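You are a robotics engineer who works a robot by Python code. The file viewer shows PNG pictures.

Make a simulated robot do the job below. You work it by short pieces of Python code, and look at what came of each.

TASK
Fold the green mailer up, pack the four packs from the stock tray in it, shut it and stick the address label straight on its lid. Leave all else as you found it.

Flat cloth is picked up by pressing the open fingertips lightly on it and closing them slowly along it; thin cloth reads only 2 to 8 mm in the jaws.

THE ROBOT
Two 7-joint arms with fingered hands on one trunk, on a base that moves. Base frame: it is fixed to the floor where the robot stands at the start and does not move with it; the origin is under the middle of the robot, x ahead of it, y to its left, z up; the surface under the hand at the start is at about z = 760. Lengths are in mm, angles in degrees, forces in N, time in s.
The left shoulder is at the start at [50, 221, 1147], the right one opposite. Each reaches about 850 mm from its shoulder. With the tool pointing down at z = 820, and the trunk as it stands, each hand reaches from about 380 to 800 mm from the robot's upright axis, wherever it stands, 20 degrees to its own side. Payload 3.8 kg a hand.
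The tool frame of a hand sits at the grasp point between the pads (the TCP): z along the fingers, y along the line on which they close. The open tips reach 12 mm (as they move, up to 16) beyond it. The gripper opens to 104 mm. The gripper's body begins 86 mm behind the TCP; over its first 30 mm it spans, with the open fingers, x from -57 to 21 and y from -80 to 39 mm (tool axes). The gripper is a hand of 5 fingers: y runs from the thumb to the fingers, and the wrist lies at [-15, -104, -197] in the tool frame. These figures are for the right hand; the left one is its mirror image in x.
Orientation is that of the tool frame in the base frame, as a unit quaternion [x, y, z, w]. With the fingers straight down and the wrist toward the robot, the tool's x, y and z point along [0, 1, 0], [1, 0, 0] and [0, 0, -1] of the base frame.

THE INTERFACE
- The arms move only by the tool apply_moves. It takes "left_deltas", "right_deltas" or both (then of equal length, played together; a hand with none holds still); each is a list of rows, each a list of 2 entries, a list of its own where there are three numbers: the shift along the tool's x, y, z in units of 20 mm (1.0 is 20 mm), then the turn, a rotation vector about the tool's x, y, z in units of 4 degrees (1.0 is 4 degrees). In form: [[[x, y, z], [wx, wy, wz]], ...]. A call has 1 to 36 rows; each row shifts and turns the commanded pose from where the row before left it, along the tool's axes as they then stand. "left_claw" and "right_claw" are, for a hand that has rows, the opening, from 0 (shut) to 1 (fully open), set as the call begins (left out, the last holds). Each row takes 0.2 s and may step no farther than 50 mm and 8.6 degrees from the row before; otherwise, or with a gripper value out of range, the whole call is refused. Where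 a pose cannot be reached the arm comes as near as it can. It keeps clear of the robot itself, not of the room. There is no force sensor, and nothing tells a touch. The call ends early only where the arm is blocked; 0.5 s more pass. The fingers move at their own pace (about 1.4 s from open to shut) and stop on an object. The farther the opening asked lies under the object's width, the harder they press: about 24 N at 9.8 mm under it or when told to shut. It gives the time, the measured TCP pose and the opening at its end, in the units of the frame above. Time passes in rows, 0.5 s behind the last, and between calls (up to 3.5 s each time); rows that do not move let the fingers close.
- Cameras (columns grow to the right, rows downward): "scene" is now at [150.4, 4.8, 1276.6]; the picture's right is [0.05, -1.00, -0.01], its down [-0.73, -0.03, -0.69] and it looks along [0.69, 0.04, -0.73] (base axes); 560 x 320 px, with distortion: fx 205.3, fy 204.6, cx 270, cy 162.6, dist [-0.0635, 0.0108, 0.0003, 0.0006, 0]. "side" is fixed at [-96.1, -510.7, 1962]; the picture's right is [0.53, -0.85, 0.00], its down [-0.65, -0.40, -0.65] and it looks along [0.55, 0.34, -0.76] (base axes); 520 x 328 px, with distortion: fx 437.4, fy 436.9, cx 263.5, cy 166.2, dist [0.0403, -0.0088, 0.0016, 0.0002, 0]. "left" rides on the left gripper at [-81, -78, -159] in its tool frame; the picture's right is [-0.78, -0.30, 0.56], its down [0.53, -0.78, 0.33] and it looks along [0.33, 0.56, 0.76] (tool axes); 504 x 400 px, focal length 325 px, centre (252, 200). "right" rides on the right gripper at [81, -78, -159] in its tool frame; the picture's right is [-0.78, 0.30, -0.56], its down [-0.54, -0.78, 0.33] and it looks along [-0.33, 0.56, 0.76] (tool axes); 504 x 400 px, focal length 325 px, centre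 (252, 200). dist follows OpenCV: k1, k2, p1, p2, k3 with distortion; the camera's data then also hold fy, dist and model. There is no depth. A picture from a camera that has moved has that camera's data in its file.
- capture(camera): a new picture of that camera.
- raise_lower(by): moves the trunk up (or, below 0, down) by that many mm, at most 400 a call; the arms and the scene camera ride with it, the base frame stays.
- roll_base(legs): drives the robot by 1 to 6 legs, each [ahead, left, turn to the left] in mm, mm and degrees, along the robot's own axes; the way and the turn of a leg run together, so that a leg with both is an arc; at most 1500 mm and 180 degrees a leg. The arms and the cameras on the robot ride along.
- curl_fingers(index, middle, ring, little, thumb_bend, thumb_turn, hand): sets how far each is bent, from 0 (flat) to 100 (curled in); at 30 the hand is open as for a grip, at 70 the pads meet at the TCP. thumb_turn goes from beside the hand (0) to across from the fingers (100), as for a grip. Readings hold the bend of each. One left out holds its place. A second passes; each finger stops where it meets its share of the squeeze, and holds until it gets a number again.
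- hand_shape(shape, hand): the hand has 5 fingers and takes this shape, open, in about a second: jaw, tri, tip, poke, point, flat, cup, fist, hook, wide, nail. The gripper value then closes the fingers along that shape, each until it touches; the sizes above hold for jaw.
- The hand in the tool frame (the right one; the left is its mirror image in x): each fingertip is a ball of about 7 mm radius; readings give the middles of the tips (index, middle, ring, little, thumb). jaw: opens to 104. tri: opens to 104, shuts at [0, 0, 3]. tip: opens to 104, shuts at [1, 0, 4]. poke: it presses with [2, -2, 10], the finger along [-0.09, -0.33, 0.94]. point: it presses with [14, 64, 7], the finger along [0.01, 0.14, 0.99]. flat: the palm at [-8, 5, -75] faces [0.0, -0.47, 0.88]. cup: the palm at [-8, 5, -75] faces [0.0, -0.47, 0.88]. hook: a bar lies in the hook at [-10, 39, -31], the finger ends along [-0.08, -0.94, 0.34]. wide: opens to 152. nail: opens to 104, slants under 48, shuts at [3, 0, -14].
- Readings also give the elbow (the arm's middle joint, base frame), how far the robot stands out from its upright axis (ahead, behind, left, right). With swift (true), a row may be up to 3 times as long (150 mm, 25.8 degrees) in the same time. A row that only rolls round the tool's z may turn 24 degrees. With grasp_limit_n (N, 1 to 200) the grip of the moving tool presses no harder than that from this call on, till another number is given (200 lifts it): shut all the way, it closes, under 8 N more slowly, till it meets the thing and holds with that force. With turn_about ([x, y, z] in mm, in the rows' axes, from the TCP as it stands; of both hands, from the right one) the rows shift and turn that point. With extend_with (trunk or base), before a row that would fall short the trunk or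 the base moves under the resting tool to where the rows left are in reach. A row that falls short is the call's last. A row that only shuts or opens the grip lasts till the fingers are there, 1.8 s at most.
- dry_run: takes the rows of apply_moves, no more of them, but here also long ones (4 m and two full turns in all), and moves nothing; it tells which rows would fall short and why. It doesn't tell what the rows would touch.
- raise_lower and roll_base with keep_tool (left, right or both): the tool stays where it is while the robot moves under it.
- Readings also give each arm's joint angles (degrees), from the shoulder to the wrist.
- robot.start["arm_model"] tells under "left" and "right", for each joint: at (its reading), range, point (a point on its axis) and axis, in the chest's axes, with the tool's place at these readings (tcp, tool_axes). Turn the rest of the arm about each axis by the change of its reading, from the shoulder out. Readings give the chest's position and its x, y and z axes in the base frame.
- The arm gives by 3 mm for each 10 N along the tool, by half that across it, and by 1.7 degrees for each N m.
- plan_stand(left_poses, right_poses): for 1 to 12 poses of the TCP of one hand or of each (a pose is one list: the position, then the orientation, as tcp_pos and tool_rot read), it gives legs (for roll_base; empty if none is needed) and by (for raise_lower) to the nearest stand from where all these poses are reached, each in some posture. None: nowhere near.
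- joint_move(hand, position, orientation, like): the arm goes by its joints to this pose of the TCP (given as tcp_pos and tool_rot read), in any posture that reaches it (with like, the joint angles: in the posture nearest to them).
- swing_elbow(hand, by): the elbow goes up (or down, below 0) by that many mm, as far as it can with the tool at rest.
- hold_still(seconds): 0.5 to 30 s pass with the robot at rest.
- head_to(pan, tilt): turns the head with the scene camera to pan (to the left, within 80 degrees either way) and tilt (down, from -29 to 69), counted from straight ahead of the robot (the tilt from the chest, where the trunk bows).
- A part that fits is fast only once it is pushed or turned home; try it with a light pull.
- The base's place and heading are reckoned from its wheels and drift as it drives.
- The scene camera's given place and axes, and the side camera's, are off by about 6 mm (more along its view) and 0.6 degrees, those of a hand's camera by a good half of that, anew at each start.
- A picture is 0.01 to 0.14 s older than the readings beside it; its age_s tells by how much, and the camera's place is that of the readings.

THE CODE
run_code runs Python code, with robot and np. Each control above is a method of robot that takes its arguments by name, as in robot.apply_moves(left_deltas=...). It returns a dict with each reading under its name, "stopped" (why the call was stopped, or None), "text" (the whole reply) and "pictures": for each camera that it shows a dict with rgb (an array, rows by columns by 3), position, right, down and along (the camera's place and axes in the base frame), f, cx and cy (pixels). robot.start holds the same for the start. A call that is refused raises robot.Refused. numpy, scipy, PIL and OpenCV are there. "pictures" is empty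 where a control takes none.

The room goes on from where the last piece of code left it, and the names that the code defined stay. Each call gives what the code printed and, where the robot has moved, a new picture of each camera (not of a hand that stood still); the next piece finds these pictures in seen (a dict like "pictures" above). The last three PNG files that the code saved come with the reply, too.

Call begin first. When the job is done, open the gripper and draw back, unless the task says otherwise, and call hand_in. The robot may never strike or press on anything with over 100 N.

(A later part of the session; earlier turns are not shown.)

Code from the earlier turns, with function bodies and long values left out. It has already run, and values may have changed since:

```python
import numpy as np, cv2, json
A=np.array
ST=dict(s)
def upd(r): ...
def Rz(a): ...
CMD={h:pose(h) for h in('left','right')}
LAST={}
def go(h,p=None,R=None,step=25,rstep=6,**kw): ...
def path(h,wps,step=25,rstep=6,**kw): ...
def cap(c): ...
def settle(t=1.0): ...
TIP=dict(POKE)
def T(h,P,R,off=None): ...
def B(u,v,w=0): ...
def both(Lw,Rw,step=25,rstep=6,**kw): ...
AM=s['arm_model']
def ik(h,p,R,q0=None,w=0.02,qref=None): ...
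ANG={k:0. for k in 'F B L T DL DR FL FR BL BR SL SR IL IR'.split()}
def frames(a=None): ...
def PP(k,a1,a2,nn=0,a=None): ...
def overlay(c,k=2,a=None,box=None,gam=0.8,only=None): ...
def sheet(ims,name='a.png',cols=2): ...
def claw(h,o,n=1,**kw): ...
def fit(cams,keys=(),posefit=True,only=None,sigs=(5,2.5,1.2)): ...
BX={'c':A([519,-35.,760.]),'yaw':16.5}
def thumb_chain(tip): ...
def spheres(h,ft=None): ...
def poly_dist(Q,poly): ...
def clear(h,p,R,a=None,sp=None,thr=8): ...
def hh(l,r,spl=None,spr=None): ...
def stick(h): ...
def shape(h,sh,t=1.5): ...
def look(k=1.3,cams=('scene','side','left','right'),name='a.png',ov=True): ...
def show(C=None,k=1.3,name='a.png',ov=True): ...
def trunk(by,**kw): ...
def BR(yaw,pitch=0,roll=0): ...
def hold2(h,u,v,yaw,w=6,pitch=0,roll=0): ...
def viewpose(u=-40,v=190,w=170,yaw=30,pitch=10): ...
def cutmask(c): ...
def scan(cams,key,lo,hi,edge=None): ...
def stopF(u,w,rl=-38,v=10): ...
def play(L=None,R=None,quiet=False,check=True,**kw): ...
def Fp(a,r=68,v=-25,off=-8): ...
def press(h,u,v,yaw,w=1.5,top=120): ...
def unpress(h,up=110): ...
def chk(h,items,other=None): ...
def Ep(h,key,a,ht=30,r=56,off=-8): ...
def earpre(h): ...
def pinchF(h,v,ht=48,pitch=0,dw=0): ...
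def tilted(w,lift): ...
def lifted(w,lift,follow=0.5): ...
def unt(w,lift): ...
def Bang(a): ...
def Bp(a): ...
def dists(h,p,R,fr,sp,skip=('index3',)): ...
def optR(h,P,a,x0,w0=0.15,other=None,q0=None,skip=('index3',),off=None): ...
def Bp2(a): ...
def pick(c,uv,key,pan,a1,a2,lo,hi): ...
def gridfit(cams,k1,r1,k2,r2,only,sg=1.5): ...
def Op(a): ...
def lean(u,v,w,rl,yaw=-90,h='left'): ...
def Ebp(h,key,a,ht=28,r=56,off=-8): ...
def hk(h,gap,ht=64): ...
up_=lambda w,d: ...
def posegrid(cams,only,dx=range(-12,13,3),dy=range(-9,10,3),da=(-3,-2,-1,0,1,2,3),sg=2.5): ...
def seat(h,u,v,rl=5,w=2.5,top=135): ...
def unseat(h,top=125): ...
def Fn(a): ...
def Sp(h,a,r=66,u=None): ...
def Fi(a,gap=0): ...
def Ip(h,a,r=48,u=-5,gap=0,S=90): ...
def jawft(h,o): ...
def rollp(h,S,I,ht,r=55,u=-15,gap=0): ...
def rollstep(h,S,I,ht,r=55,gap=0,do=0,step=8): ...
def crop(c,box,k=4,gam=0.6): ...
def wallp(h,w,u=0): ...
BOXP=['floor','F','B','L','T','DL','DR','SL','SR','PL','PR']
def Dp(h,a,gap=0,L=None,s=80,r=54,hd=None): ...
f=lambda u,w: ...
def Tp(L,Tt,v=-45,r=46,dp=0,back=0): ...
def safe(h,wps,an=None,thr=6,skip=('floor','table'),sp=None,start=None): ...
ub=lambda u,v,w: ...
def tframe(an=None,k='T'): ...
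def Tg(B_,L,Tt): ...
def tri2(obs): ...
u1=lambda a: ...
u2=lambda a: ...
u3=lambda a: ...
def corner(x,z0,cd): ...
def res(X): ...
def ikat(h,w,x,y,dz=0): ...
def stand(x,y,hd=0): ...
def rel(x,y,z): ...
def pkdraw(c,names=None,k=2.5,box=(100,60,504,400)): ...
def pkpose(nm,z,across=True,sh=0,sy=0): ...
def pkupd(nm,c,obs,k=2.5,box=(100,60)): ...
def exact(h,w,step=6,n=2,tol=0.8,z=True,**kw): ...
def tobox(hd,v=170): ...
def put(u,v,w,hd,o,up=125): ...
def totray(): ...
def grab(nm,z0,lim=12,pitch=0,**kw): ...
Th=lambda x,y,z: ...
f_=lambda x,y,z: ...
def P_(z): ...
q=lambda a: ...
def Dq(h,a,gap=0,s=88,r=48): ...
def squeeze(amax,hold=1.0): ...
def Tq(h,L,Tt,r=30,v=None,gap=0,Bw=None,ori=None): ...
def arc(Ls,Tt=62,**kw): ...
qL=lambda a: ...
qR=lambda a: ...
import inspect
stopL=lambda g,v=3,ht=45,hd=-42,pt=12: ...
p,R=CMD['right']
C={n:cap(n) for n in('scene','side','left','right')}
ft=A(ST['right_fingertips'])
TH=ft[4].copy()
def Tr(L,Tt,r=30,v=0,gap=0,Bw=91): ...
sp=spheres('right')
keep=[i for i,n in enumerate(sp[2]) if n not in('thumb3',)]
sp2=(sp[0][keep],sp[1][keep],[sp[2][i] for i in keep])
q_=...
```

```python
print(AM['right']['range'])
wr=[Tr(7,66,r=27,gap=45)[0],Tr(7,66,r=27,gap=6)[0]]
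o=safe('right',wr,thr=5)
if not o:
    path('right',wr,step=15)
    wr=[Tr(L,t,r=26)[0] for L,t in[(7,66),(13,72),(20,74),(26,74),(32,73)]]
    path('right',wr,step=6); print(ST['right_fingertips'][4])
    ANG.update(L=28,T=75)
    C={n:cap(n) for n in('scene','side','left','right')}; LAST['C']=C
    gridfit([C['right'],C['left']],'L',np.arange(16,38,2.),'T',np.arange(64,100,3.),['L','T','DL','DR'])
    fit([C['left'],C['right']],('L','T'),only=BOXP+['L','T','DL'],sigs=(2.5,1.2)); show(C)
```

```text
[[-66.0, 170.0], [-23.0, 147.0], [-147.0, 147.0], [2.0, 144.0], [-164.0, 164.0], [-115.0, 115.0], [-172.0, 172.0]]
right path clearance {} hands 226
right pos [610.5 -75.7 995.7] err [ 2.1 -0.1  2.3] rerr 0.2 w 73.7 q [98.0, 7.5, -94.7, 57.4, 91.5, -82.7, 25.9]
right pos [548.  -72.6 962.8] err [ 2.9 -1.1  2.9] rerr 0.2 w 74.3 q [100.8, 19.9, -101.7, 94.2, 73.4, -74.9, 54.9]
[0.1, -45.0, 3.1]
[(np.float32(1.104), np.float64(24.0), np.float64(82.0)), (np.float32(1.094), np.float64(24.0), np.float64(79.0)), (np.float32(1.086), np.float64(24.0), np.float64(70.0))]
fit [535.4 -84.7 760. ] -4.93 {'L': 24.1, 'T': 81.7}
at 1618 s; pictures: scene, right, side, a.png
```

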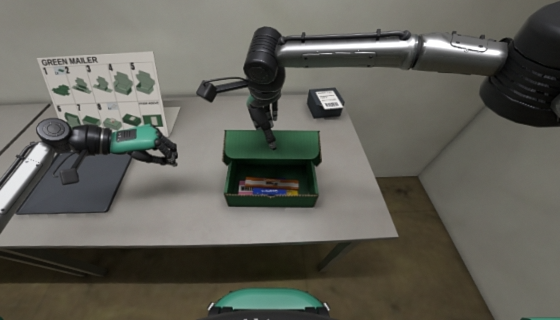

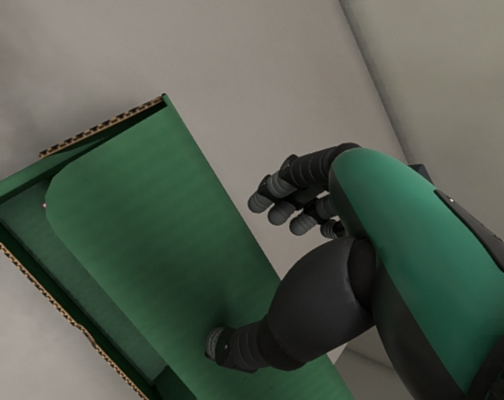

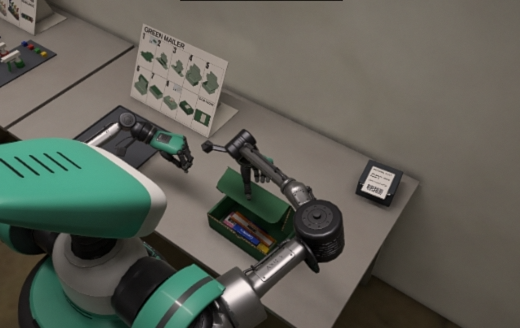

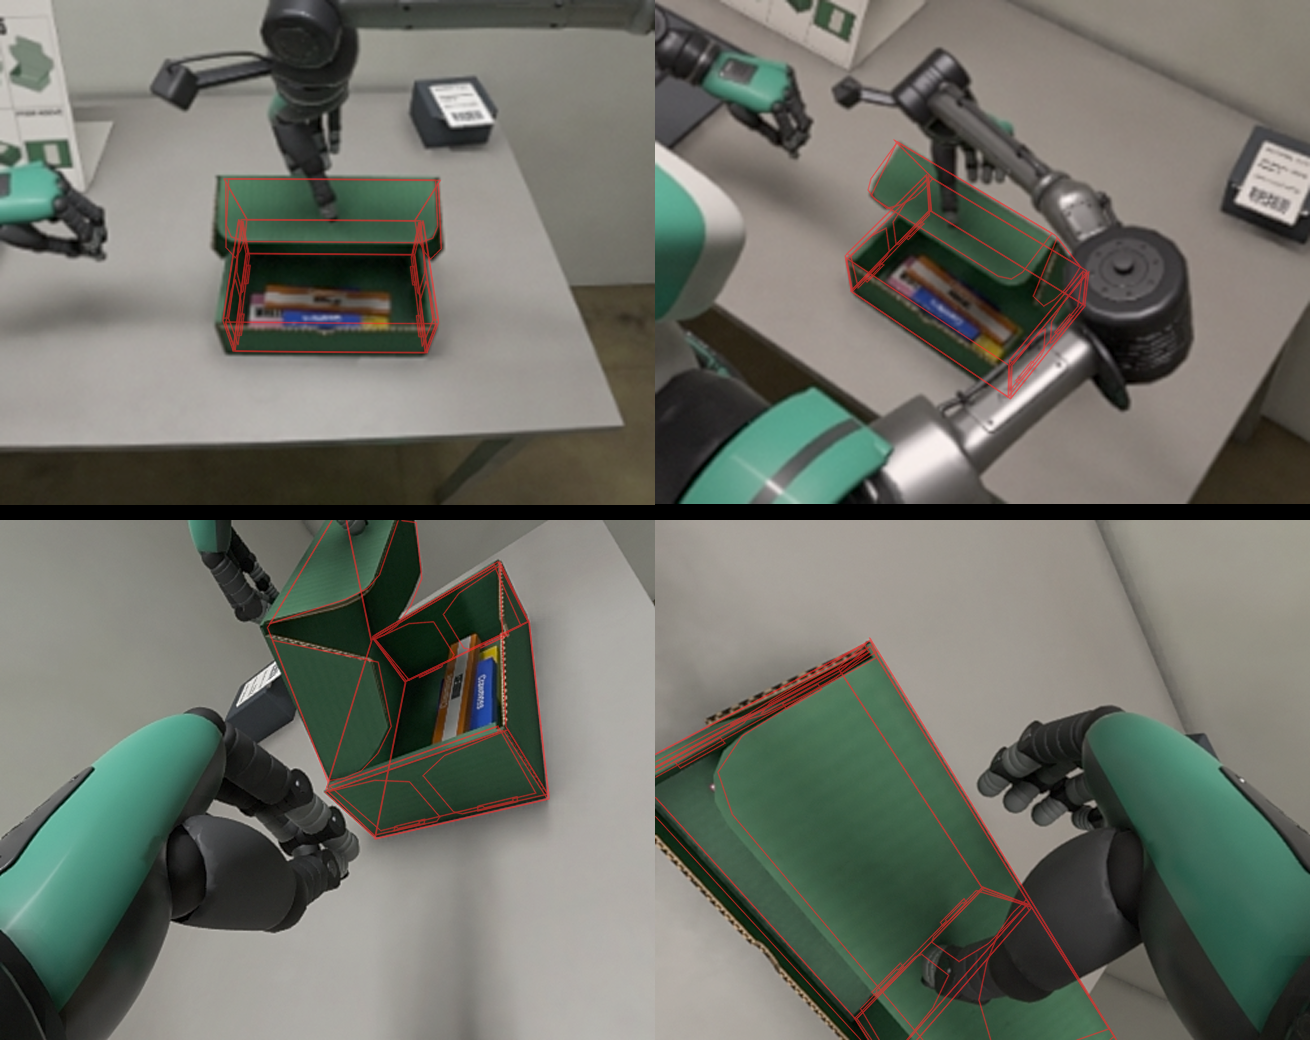

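```python
p,R=CMD['right']
path('right',[(p+ub(0,0,18),R),(p+ub(12,0,45),R),(p+ub(25,0,80),R)],step=12)
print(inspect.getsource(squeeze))
import linecache
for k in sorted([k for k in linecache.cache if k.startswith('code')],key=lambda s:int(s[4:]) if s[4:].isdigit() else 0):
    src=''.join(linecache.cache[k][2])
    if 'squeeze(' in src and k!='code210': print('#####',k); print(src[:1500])
```

```text
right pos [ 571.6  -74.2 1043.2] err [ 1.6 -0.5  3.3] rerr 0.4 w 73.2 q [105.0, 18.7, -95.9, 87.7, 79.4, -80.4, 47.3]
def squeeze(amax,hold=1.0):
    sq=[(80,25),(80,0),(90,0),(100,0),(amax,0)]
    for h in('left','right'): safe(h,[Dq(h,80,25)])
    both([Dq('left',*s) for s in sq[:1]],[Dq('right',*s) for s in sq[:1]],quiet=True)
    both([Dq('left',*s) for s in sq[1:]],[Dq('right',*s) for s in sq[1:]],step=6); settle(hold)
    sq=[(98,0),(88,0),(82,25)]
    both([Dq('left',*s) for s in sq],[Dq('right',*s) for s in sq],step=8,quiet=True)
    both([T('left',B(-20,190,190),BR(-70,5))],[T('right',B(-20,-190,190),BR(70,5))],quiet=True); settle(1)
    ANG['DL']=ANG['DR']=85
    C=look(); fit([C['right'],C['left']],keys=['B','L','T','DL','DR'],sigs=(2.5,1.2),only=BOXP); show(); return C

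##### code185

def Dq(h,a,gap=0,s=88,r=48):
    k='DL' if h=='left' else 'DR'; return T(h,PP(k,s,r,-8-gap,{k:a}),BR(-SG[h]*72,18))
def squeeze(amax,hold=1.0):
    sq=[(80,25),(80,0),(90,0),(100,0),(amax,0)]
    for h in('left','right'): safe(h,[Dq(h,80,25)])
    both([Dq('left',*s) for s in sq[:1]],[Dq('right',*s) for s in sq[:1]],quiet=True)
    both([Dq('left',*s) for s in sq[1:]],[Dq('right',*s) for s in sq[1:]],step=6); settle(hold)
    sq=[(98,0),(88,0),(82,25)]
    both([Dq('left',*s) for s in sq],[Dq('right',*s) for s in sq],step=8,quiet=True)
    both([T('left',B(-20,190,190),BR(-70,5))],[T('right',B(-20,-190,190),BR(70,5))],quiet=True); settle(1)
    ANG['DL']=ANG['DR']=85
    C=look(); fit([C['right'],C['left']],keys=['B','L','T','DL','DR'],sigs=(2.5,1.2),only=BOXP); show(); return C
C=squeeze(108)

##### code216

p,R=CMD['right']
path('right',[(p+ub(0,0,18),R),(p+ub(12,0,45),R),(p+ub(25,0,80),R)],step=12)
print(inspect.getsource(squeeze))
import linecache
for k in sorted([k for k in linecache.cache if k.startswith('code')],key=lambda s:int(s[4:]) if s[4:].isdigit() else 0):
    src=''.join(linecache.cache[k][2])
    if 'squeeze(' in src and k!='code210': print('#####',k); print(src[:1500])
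at 1621 s; pictures: scene, right, side
```

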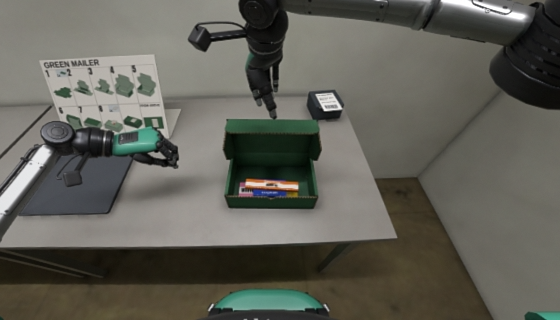

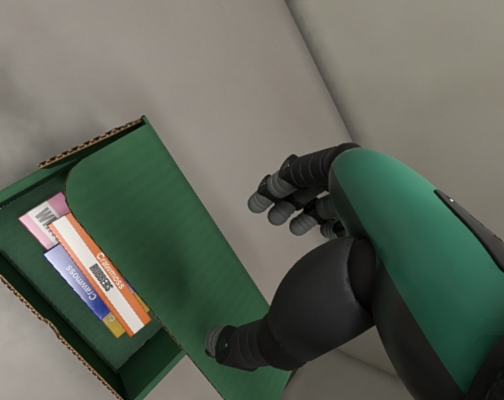

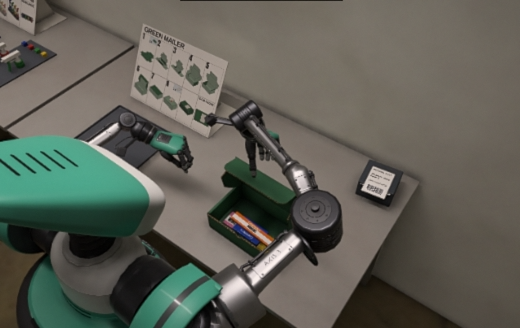

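```python
ANG.update(L=8,T=67)
wr=[(B(40,-150,310),BR(50,-10)),(B(0,-270,215),BR(70,5))]
safe('right',wr); path('right',wr,step=25)
go('left',B(0,270,170),BR(-70,5))
stick('right'); stick('left')
C=look(); fit([C['right'],C['left']],keys=['L','T','DL','DR'],sigs=(2.5,1.2),only=BOXP+['L','T','DL','DR']); show()
for h in('left','right'): chk(h,[((h,a),Dq(h,a),{('DL' if h=='left' else 'DR'):a}) for a in(85,100,115)])
```

```text
right path clearance {} hands 236
right pos [ 514.9 -354.5  974.1] err [ 2.7 -0.8 -0.9] rerr 0.3 w 73.2 q [83.9, 75.3, -86.4, 97.9, 121.9, -57.4, -59.1]
left pos [556.3 183.7 932.4] err [-2.3 -0.6  2.4] rerr 0.2 w 0.0 q [27.6, 52.5, -16.4, 97.1, 90.3, -78.5, -53.4]
right [[12.1, 98.1, -26.0], [-10.0, -6.4, -56.8], [-24.7, -9.3, -60.8], [-37.9, -10.5, -66.1], [17.3, 31.4, -25.9]]
left [[-10.1, 81.8, -10.3], [9.1, -6.8, -56.8], [24.5, -9.9, -60.7], [37.7, -9.7, -65.7], [-18.0, 30.8, -27.0]]
fit [534.4 -84.6 760. ] -4.93 {'L': 8.2, 'T': 66.8, 'DL': 89.5, 'DR': 89.0}
('left', 85) {'DL': ('index3', -0.0)} (304, 'index3', 'index3')  [ 21  43 -16  94  93 -70 -63] 
('left', 100) {'DL': ('index3', -0.0)} (292, 'index3', 'index3')  [ 21  42 -17  95  92 -69 -62] 
('left', 115) {'DL': ('index3', 0.0)} (280, 'index3', 'index3') {} [ 22  42 -19  96  92 -67 -60] 
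('right', 85) {'DR': ('index3', 1.6)} (307, 'index3', 'index3')  [ 64  67 -84  91 138 -42 -84] 
('right', 100) {'DR': ('index3', 1.6)} (295, 'index3', 'index3')  [ 64  67 -85  93 137 -40 -82] 
('right', 115) {'DR': ('index3', 1.6)} (282, 'index3', 'index3') {} [ 65  66 -85  93 136 -39 -80]
at 1635 s; pictures: scene, right, left, side, a.png
```

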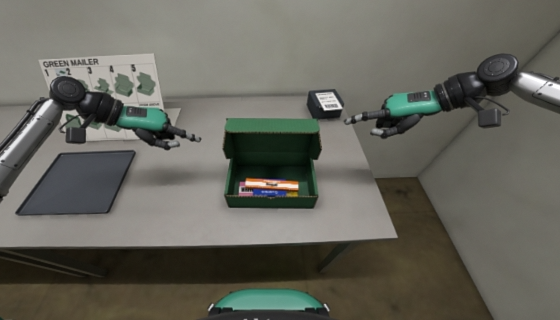

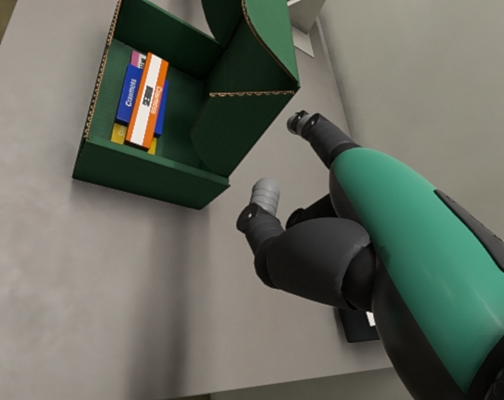

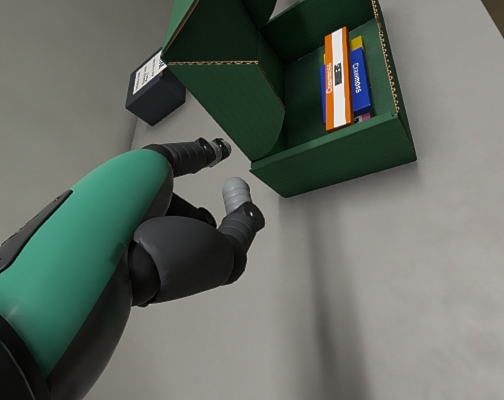

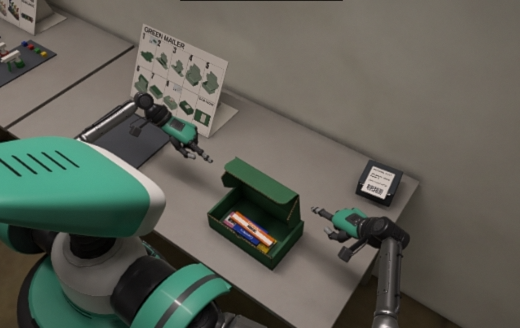

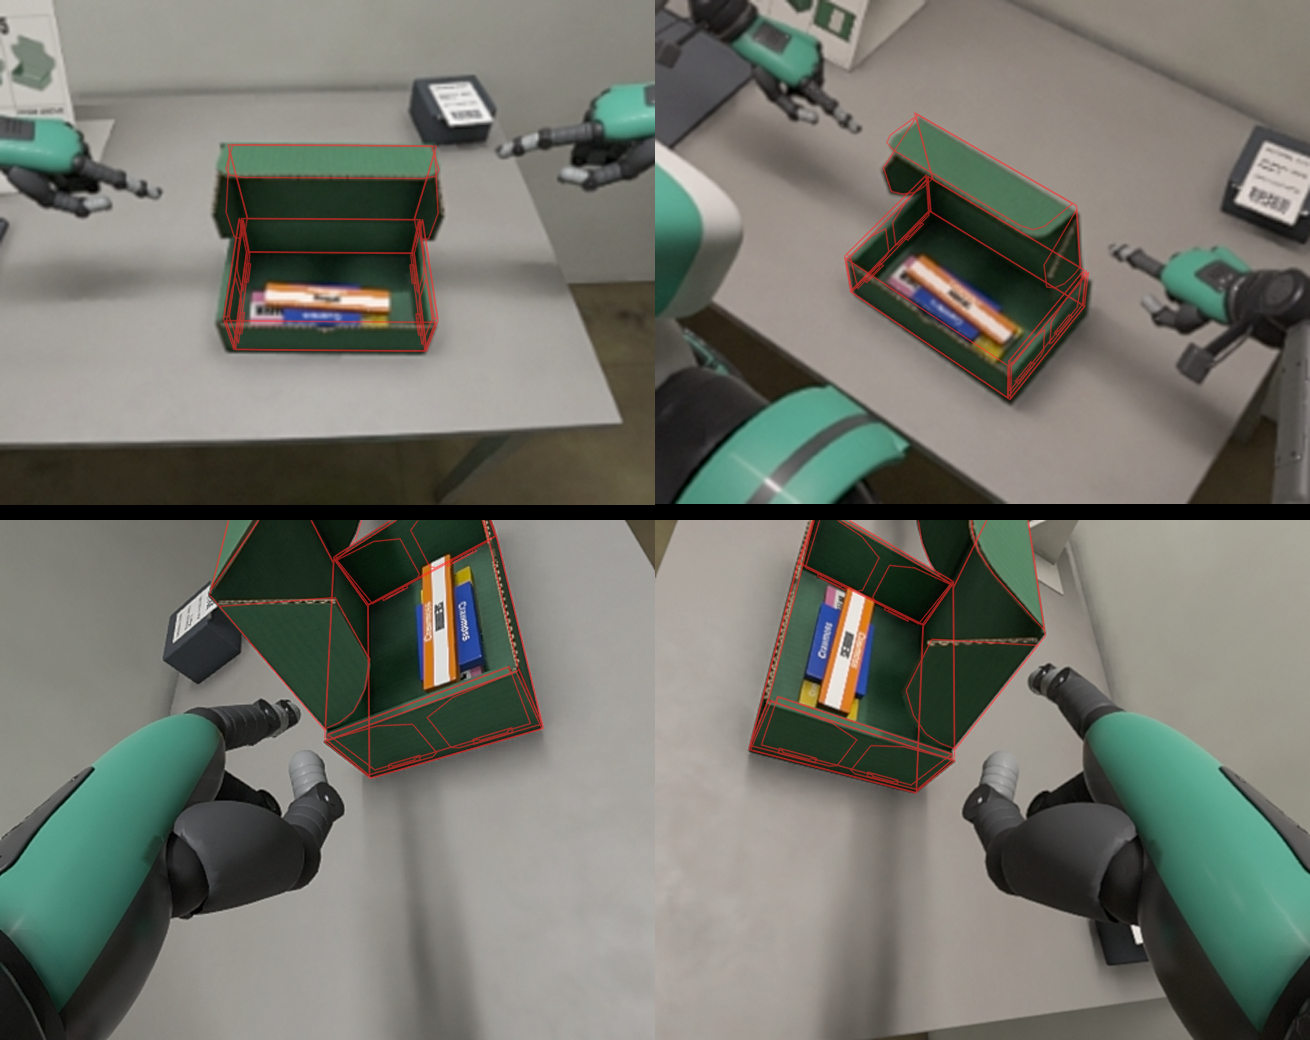

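```python
upd(robot.curl_fingers(index=0,hand='left')); r=settle(2); print(r['left_fingertips'][0],r['right_fingertips'][0])
TIP['left']=A(r['left_fingertips'][0]); TIP['right']=A(r['right_fingertips'][0])
def squeeze(amax,hold=1.0):
    sq=[(80,25),(82,0),(90,0),(100,0),(amax,0)]
    for h in('left','right'):
        if safe(h,[Dq(h,80,25)]): return
    both([Dq('left',*s) for s in sq[:1]],[Dq('right',*s) for s in sq[:1]],quiet=True)
    both([Dq('left',*s) for s in sq[1:]],[Dq('right',*s) for s in sq[1:]],step=6); settle(hold)
    print(ST['left_fingertips'][0],ST['right_fingertips'][0])
    sq=[(102,0),(92,0),(85,25)]
    both([Dq('left',*s) for s in sq],[Dq('right',*s) for s in sq],step=8,quiet=True)
    both([T('left',B(0,190,190),BR(-70,5))],[T('right',B(0,-190,190),BR(70,5))],quiet=True); settle(1)
    ANG['DL']=ANG['DR']=91
    C=look(); fit([C['right'],C['left']],keys=['L','T','DL','DR'],sigs=(2.5,1.2),only=BOXP+['L','T','DL','DR']); show(); return C
sc0=cap('scene')
C=squeeze(115)
sheet([crop(sc0,(215,110,330,215),7),crop(C['scene'],(215,110,330,215),7)],'b.png')
```

```text
[-12.6, 96.8, -24.5] [11.5, 95.7, -23.4]
left path clearance {} hands 331
right path clearance {} hands 322
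left pos [554.5 101.3 867.1] err [-0.6  0.8  1.6] rerr 0.1 w 50.4 q [20.6, 40.9, -18.0, 93.0, 91.3, -67.6, -64.0]
right pos [ 525.4 -269.4  867.1] err [3.  0.  0.2] rerr 0.1 w 51.9 q [65.7, 65.6, -85.9, 93.1, 136.7, -39.1, -80.5]
[-4.4, 102.4, -32.5] [11.8, 99.5, -28.7]
fit [548.3 -79.8 760. ] -8.17 {'L': 2.4, 'T': 64.5, 'DL': 87.9, 'DR': 100.6}
at 1648 s; pictures: scene, right, left, side, a.png, b.png
```

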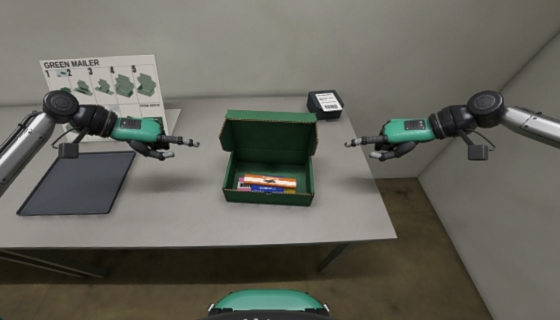

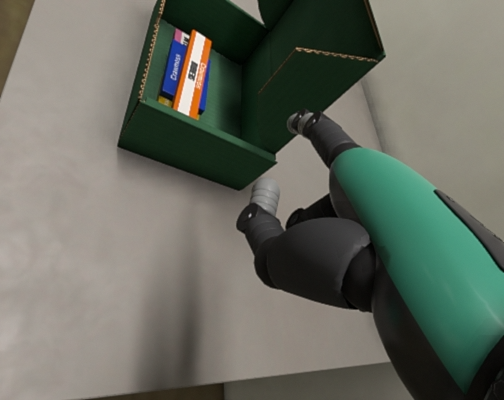

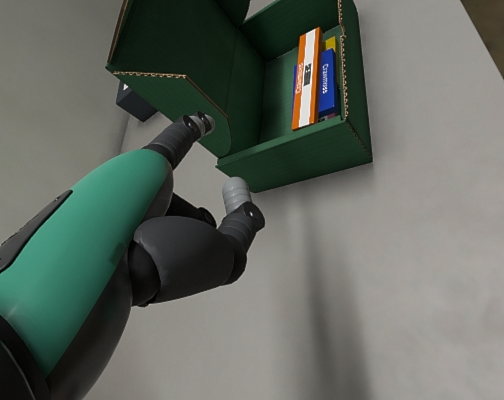

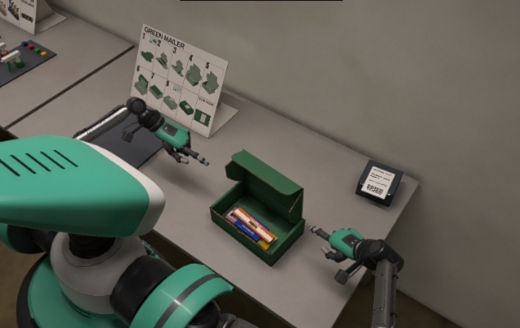

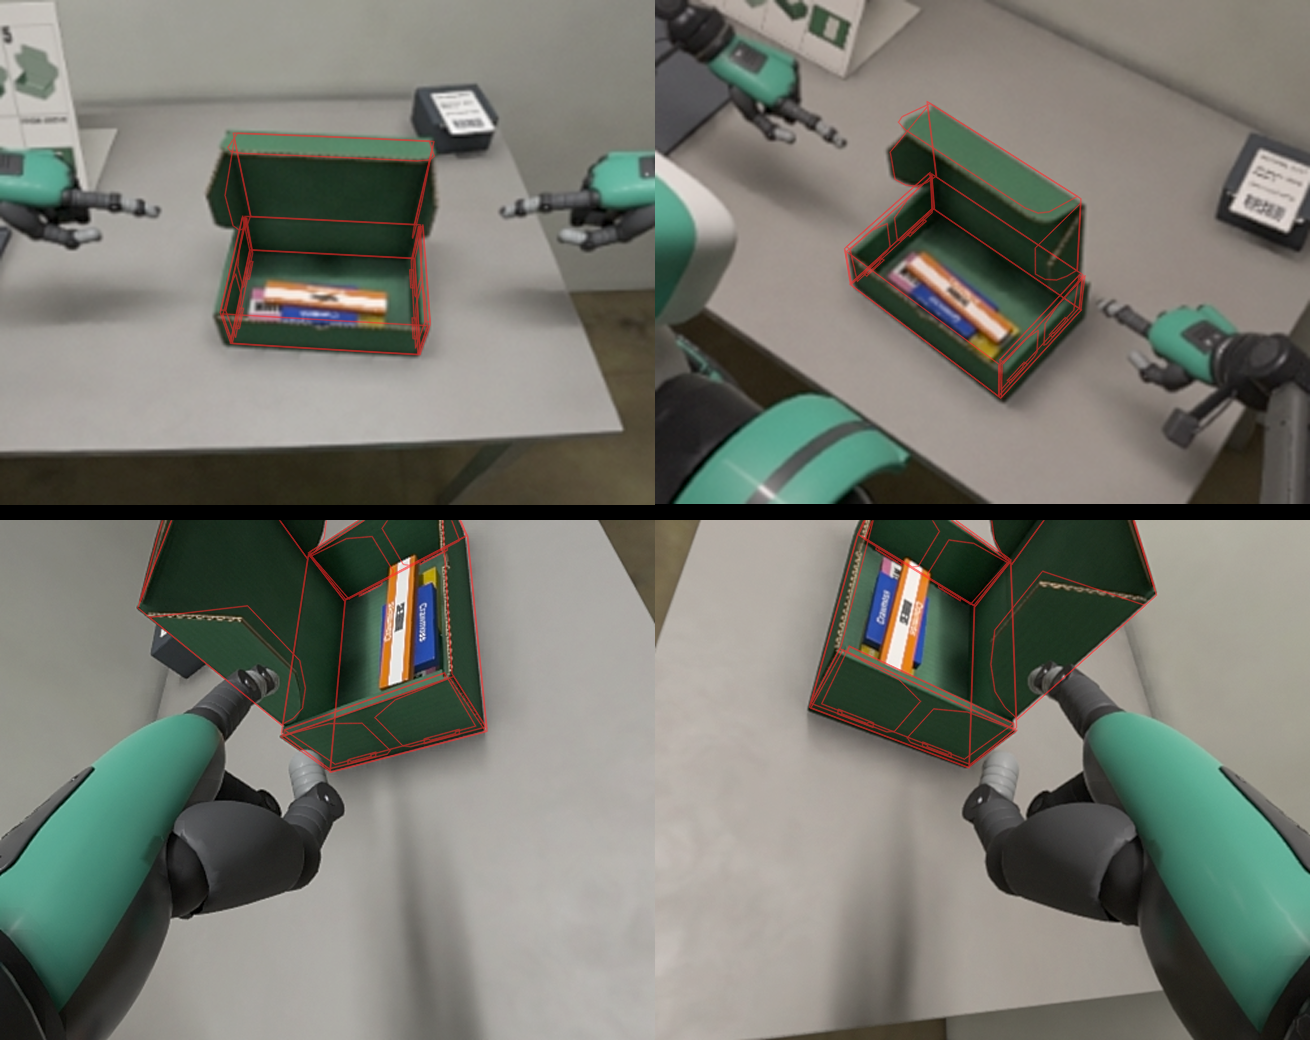

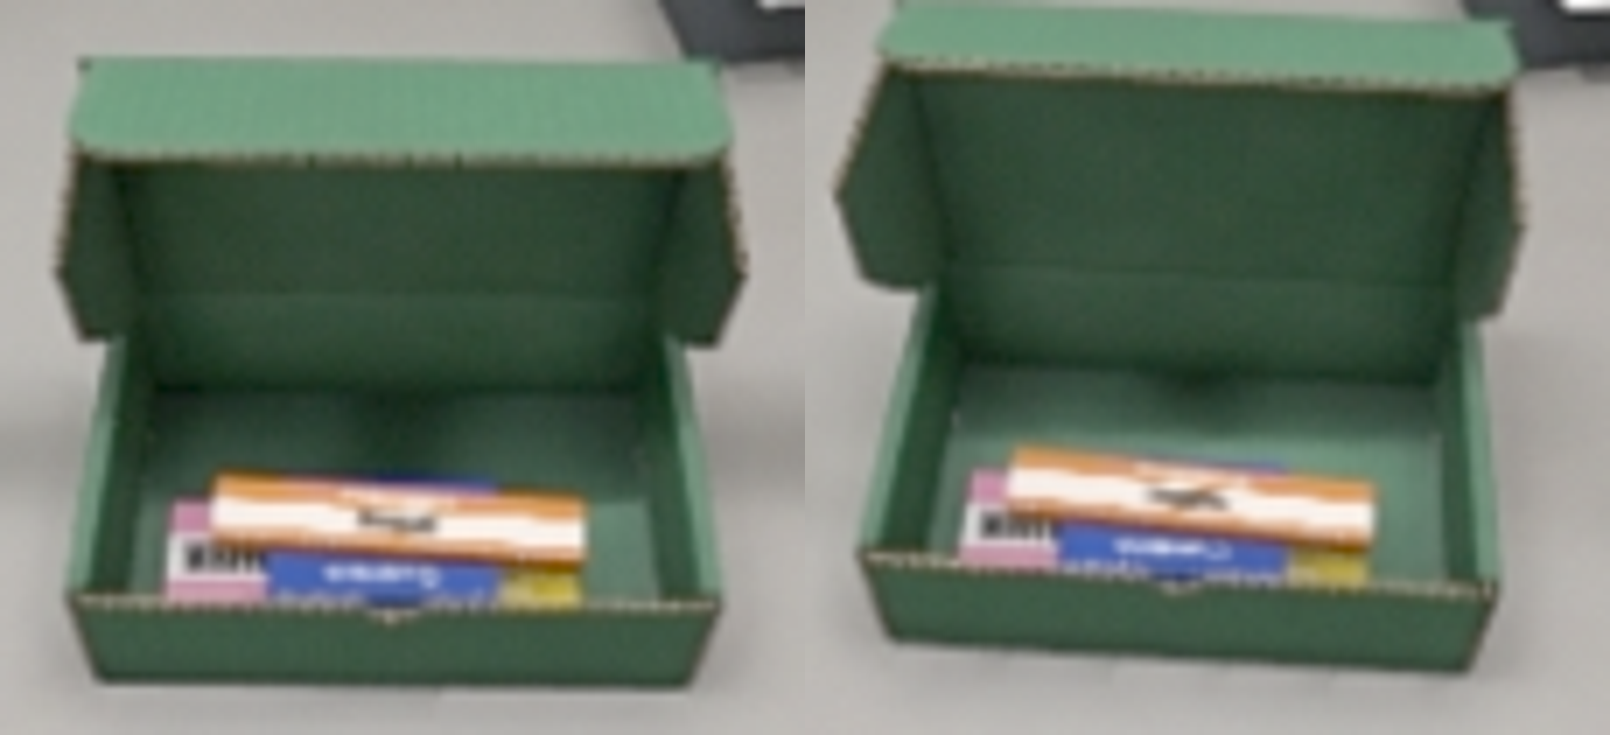

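```python
ANG.update(DL=78,DR=92)
fit([C['right'],C['left']],keys=['L','T','DL','DR'],sigs=(1.8,1.2),only=BOXP+['L','T','DL','DR'])
sheet([overlay(C['left'],3,box=(90,0,390,220)),overlay(C['right'],3,box=(100,0,400,220)),crop(C['left'],(90,0,390,220),3),crop(C['right'],(100,0,400,220),3)])
```

```text
fit [548.3 -79.8 760. ] -8.17 {'L': 2.4, 'T': 66.9, 'DL': 78.0, 'DR': 92.0}
at 1648 s; pictures: a.png
```

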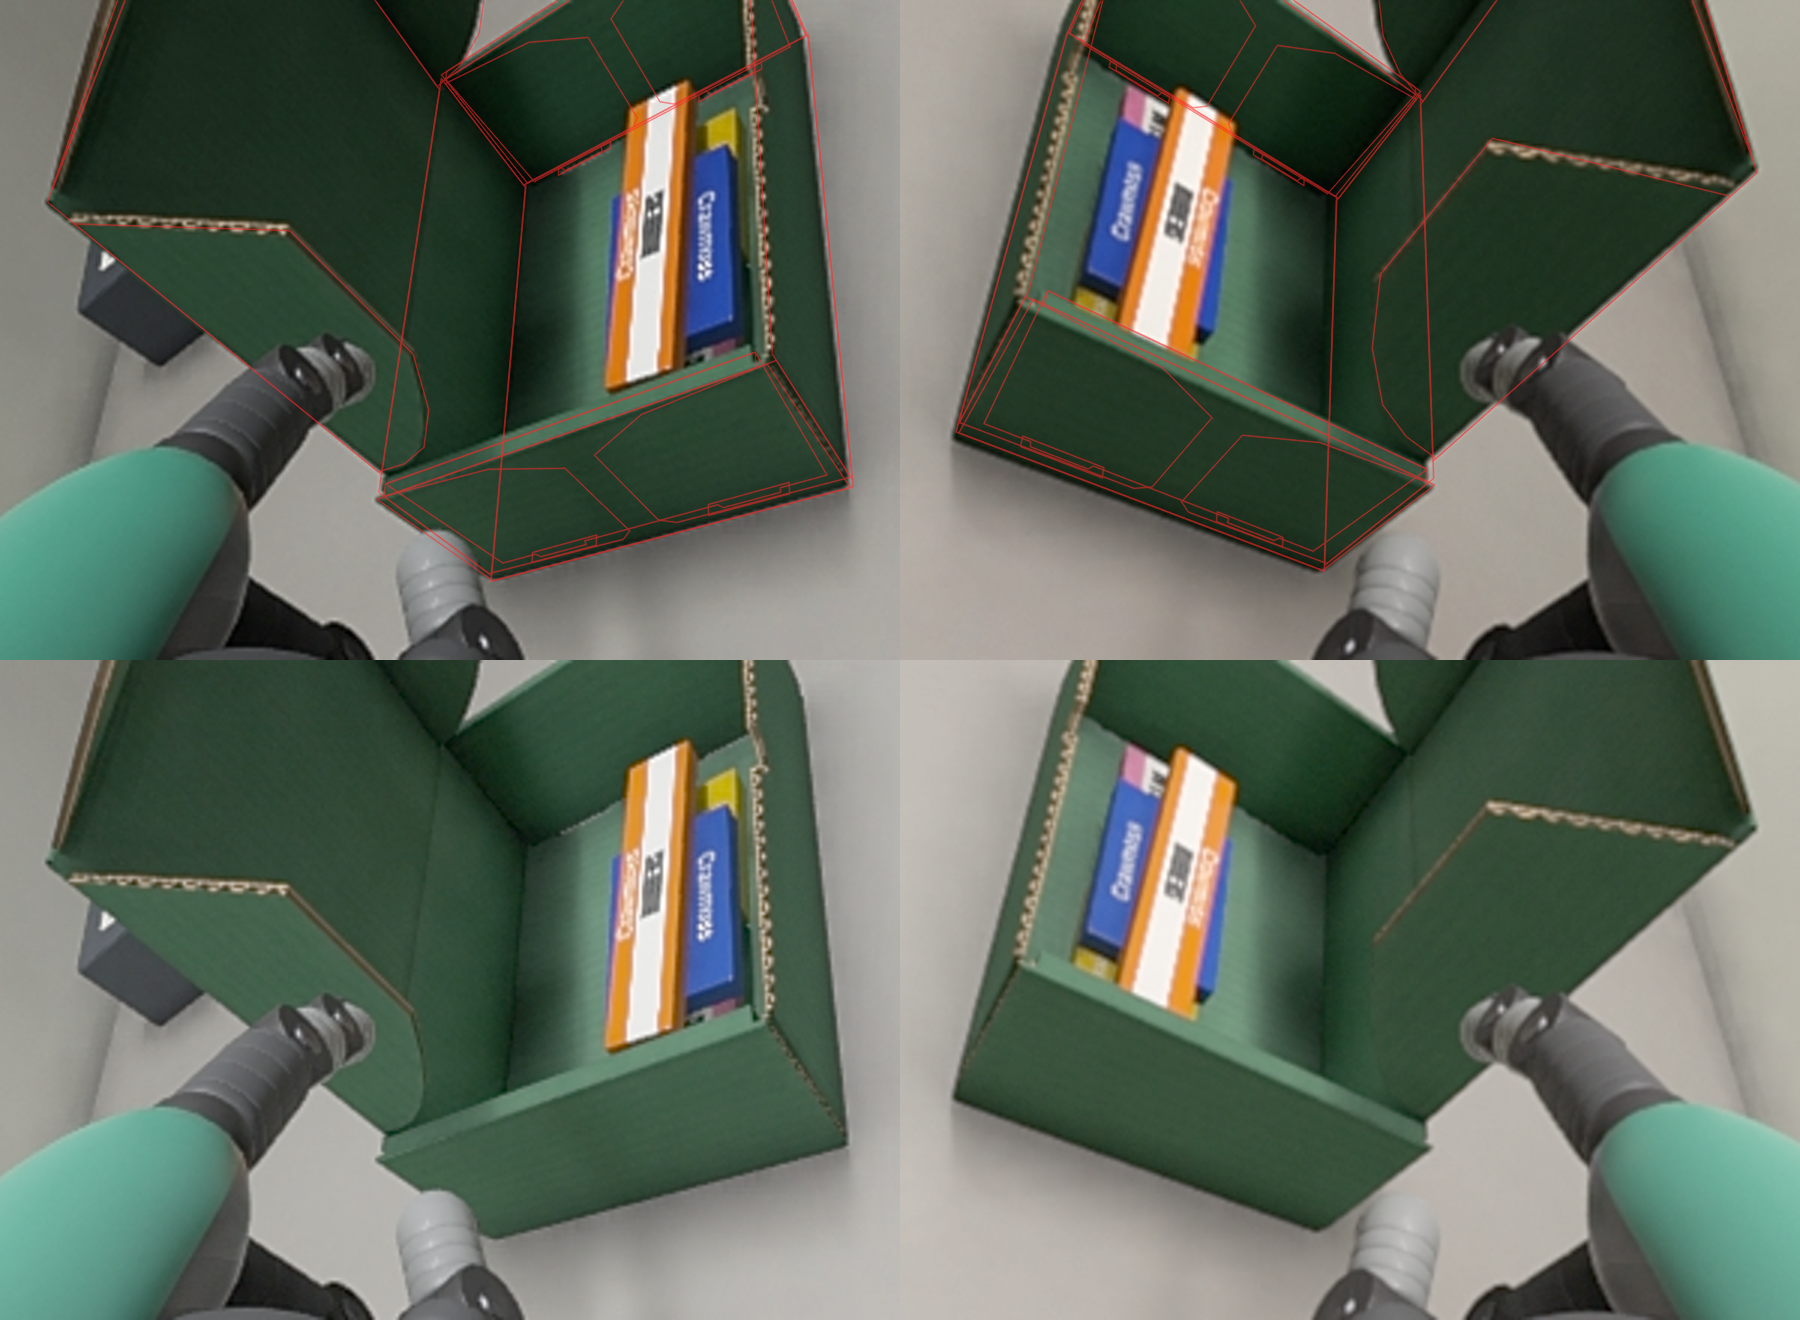

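```python
ANG.update(DL=77.5,DR=91)
both([(B(0,260,190),BR(-70,20))],[(B(0,-260,190),BR(70,15))])
shape('left','tri'); shape('right','jaw'); claw('left',0.6); claw('left',0); claw('right',0); settle(1.5)
print(ST['left_fingertips'],ST['right_fingertips'])
def touch(h,P,R,nrm,gap=0):
    "tool pose whose foremost sphere (along nrm) just touches the plane through P; the fingertips' middle is over P"
    sp=spheres(h); ft=A(ST[h+'_fingertips']); c=(ft[0]+ft[1])/2
    W=R.apply(sp[0]-c); near=np.linalg.norm(W,axis=1)<45; d=(W@nrm+sp[1])[near].max()
    return (P-R.apply(c)-nrm*(d+gap),R)
def pnorm(k,an=None):
    o,e1,e2,n,_=frames(an)[k]; return Rz(BX['yaw']).apply(n)
def Dl(a,gap=0,s=80,r=42):
    an={'DL':a}; return touch('left',PP('DL',s,r,-1.5,an),BR(-72,55),pnorm('DL',an),gap)
def Rs(gap=0): return touch('right',B(30,-127.5,55),BR(80,42),ub(0,1,0),gap)
chk('left',[(a,Dl(a),{'DL':a}) for a in(77,90,104,116)])
chk('right',[(g,Rs(g),None) for g in(20,0)])
```

```text
left pos [584.9 177.  953. ] err [-0.3 -0.6  3. ] rerr 0.2 w 51.2 q [29.7, 46.0, -11.7, 85.6, 100.4, -80.5, -66.5]
right pos [ 514.  -337.7  952.6] err [ 2.7 -0.6  2.6] rerr 0.4 w 50.5 q [71.3, 77.7, -80.5, 99.6, 131.7, -47.0, -68.2]
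left tri [[-9.2, 58.8, 3.2], [8.0, 58.8, 4.8], [25.0, -6.9, -56.2], [35.6, -8.5, -62.3], [-0.6, -59.7, 1.5]]
right jaw [[6.2, 55.8, 4.6], [-11.0, 58.7, 4.2], [-28.1, 59.2, -0.3], [-43.1, 57.5, -19.5], [0.0, -57.9, 0.7]]
[[-6.4, -1.7, 1.7], [10.1, -8.3, -2.4], [25.2, -4.5, -65.2], [37.1, -6.2, -69.5], [0.9, 9.2, -2.5]] [[6.9, 39.3, 4.4], [-11.5, 3.7, 4.9], [-26.8, 8.1, 1.1], [-43.1, 7.3, -12.3], [1.3, -3.3, 2.6]]
77 {'DL': ('index3', 0.5)} (342, 'thumb3', 'index3')  [ 27  22  -6  68 114 -78 -91] 
90 {'DL': ('thumb3', 0.5)} (332, 'thumb3', 'index3')  [ 25  21  -7  70 114 -77 -90] 
104 {'DL': ('thumb3', 0.5)} (322, 'thumb3', 'index3')  [ 24  21  -7  72 113 -76 -89] 
116 {'DL': ('thumb3', 0.5)} (312, 'thumb3', 'index3') {} [ 24  20  -8  73 113 -74 -89] 
20 {} (413, 'thumb3', 'index3')  [  38   43  -54   56  150  -67 -114] 
0 {'BR': ('index3', 3.0), 'SR': ('index3', -0.0), 'PR': ('index3', 4.3), 'IR': ('index3', 6.0)} (394, 'thumb3', 'index3') {} [  38   42  -54   58  149  -64 -113]
at 1665 s; pictures: scene, right, left, side
```

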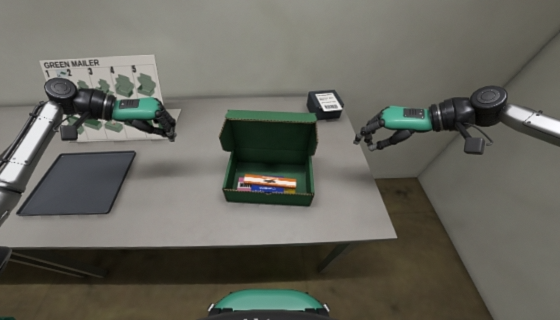

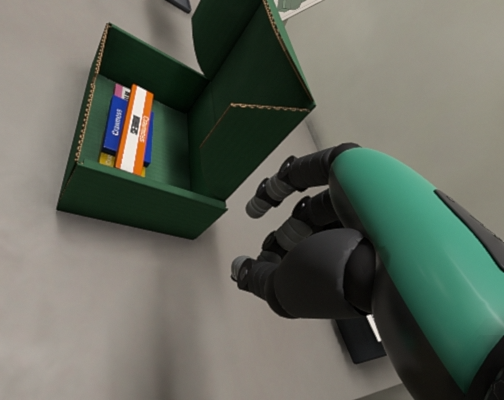

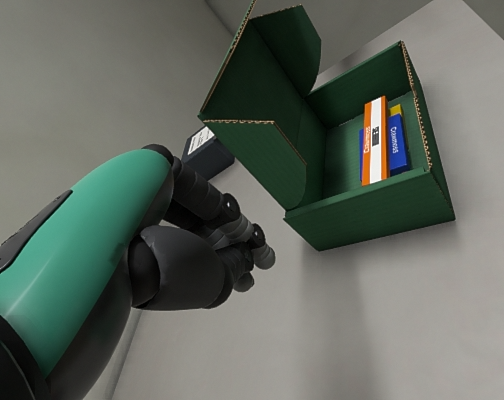

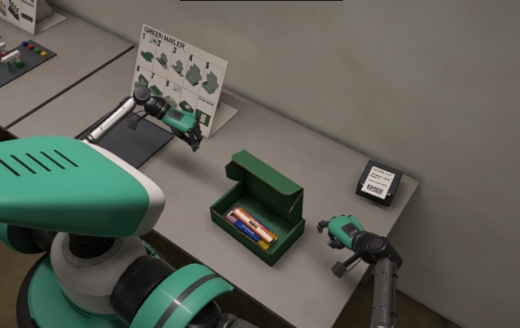

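```python
for h in('left','right'): claw(h,0.6)
for h in('left','right'): claw(h,0.15)
settle(1); print(ST['left_fingertips'],ST['right_fingertips'])
def Rs(gap=0): return touch('right',B(30,-127.5,55),BR(80,30),ub(0,1,0),gap)
chk('left',[(a,Dl(a),{'DL':a}) for a in(77,90,104,116)])
chk('right',[(g,Rs(g),None) for g in(20,0)])
o=safe('left',[Dl(77,15)]); o2=safe('right',[Rs(25),Rs(3)],thr=2)
if not o and not o2:
    both([Dl(77,40),Dl(77,12)],[Rs(25),Rs(3)],step=15)
    C=look(); fit([C['right'],C['left']],keys=['L'],sigs=(1.8,1.2),only=BOXP+['L','T','DL','DR'])
```

```text
[[-7.6, 15.9, 4.1], [8.5, 13.9, 4.3], [24.9, -7.2, -55.1], [36.1, -8.1, -61.2], [0.1, -16.5, 2.9]] [[5.8, 14.8, 4.1], [-10.6, 14.6, 5.1], [-28.6, 16.6, -0.8], [-42.5, 17.4, -12.1], [-0.1, -16.1, 3.3]]
77 {'DL': ('index3', 0.5)} (364, 'index3', 'index2')  [ 27  22  -6  65 115 -80 -93] 
90 {'DL': ('index3', 0.5)} (353, 'index3', 'index2')  [ 25  21  -6  68 114 -79 -92] 
104 {'DL': ('index3', 0.5)} (341, 'index3', 'index2')  [ 25  21  -7  69 114 -77 -92] 
116 {'DL': ('middle3', 0.5)} (332, 'index3', 'index2') {} [ 25  20  -8  70 114 -76 -92] 
20 {} (399, 'index3', 'index1')  [  49   51  -71   70  148  -52 -104] 
0 {'BR': ('index3', 3.0), 'SR': ('index2', -0.0), 'PR': ('index2', 1.9), 'IR': ('index2', 6.0)} (380, 'index3', 'index1') {} [  50   50  -72   71  148  -49 -103] 
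left path clearance {} hands 385
right path clearance {} hands 390
left pos [606.6  73.9 907.4] err [0.8 0.2 0.1] rerr 0.4 w 14.7 q [28.0, 23.7, -6.7, 63.3, 116.8, -80.5, -93.8]
right pos [ 552.8 -233.7  813.6] err [1.5 1.2 2. ] rerr 0.5 w 14.3 q [44.7, 48.2, -62.9, 71.3, 140.5, -51.6, -99.0]
fit [545.6 -79.2 760. ] -7.09 {'L': 2.7}
at 1677 s; pictures: scene, right, left, side, a.png
```

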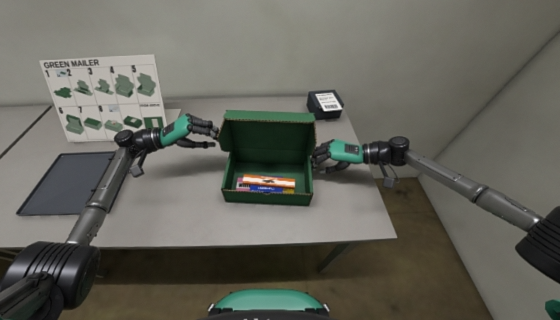

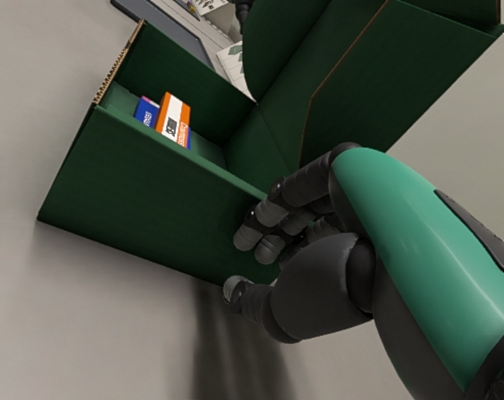

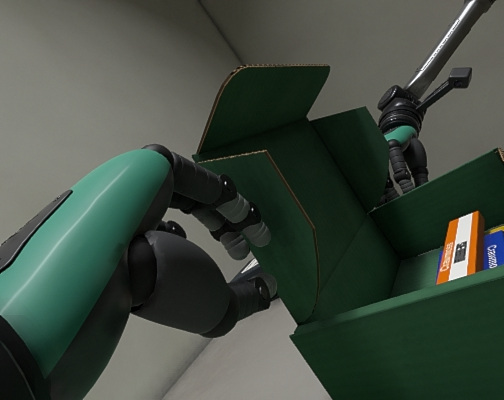

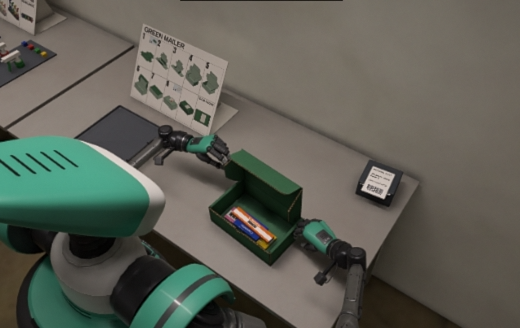

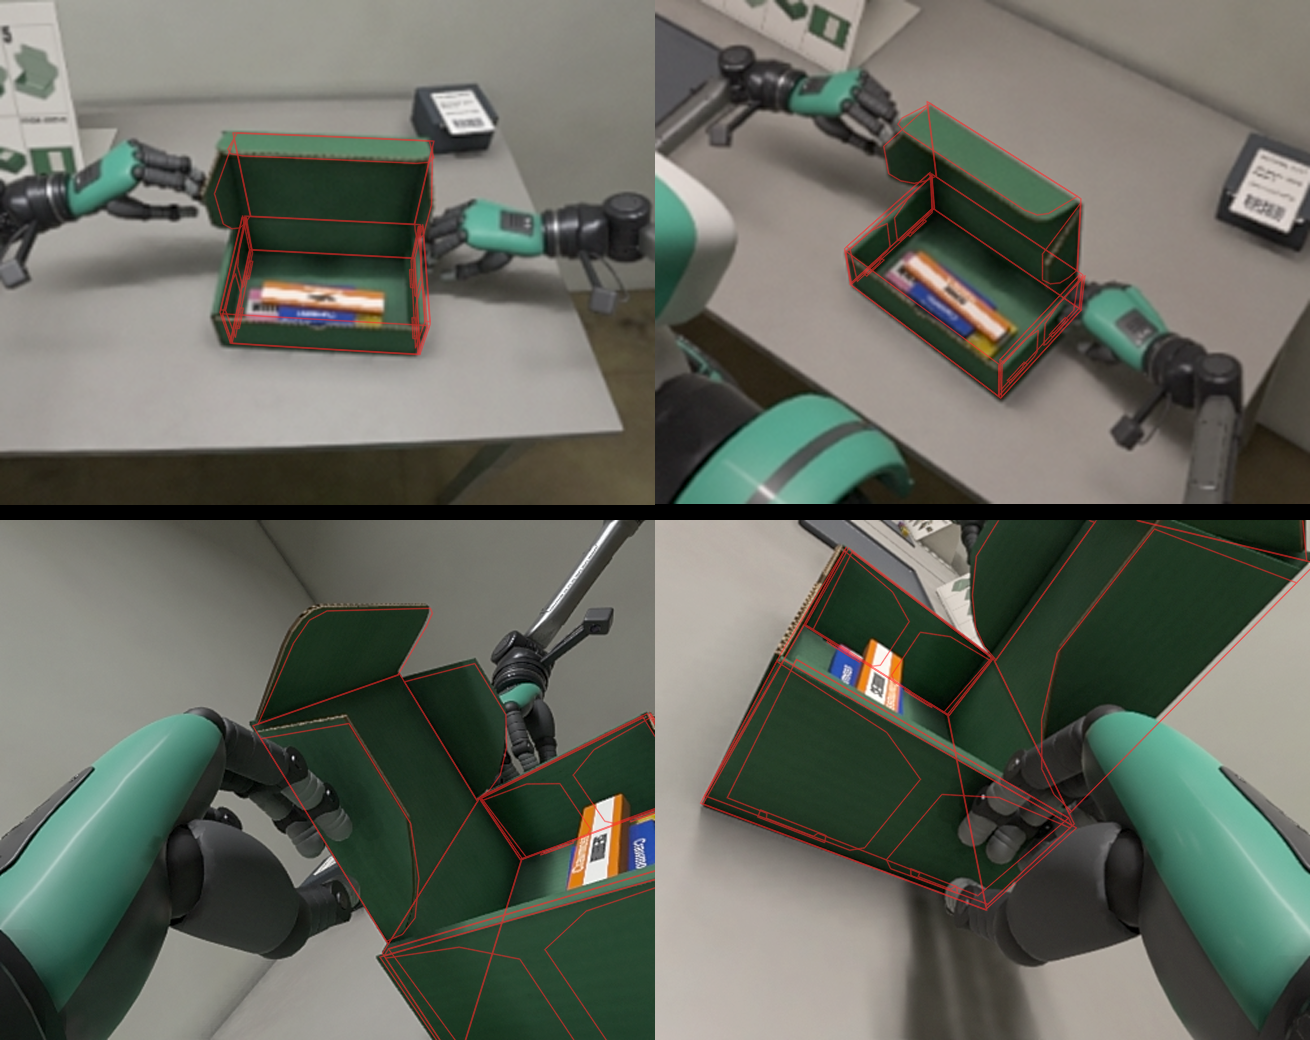

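```python
go('right',*Rs(0.5),quiet=True)
path('left',[Dl(a) for a in(78,90,104,117)],step=6); print(ST['left_fingertips'][:2],ST['right_fingertips'][:2])
c1=cap('left'); s1=cap('scene'); settle(0.6)
path('left',[Dl(102),Dl(90),Dl(85,20)],step=8,quiet=True)
ANG['DL']=91
C=look(); fit([C['right'],C['left']],keys=['L','DL'],sigs=(1.8,1.2),only=BOXP+['L','T','DL','DR'])
sheet([overlay(c1,1.6,a={'DL':116}),overlay(C['left'],1.6),crop(s1,(200,100,340,215),5),crop(C['scene'],(200,100,340,215),5)])
```

```text
left pos [586.3  33.2 908.6] err [-1.8  1.4  1.9] rerr 0.4 w 15.1 q [22.2, 21.3, -7.4, 73.2, 114.6, -74.3, -90.9]
[[-9.2, 15.1, 3.9], [8.2, 13.8, 4.0]] [[5.8, 14.8, 4.1], [-10.8, 13.0, 4.8]]
fit [553.1 -76.2 760. ] -9.84 {'L': 4.3, 'DL': 85.6}
at 1683 s; pictures: scene, right, left, side, a.png
```

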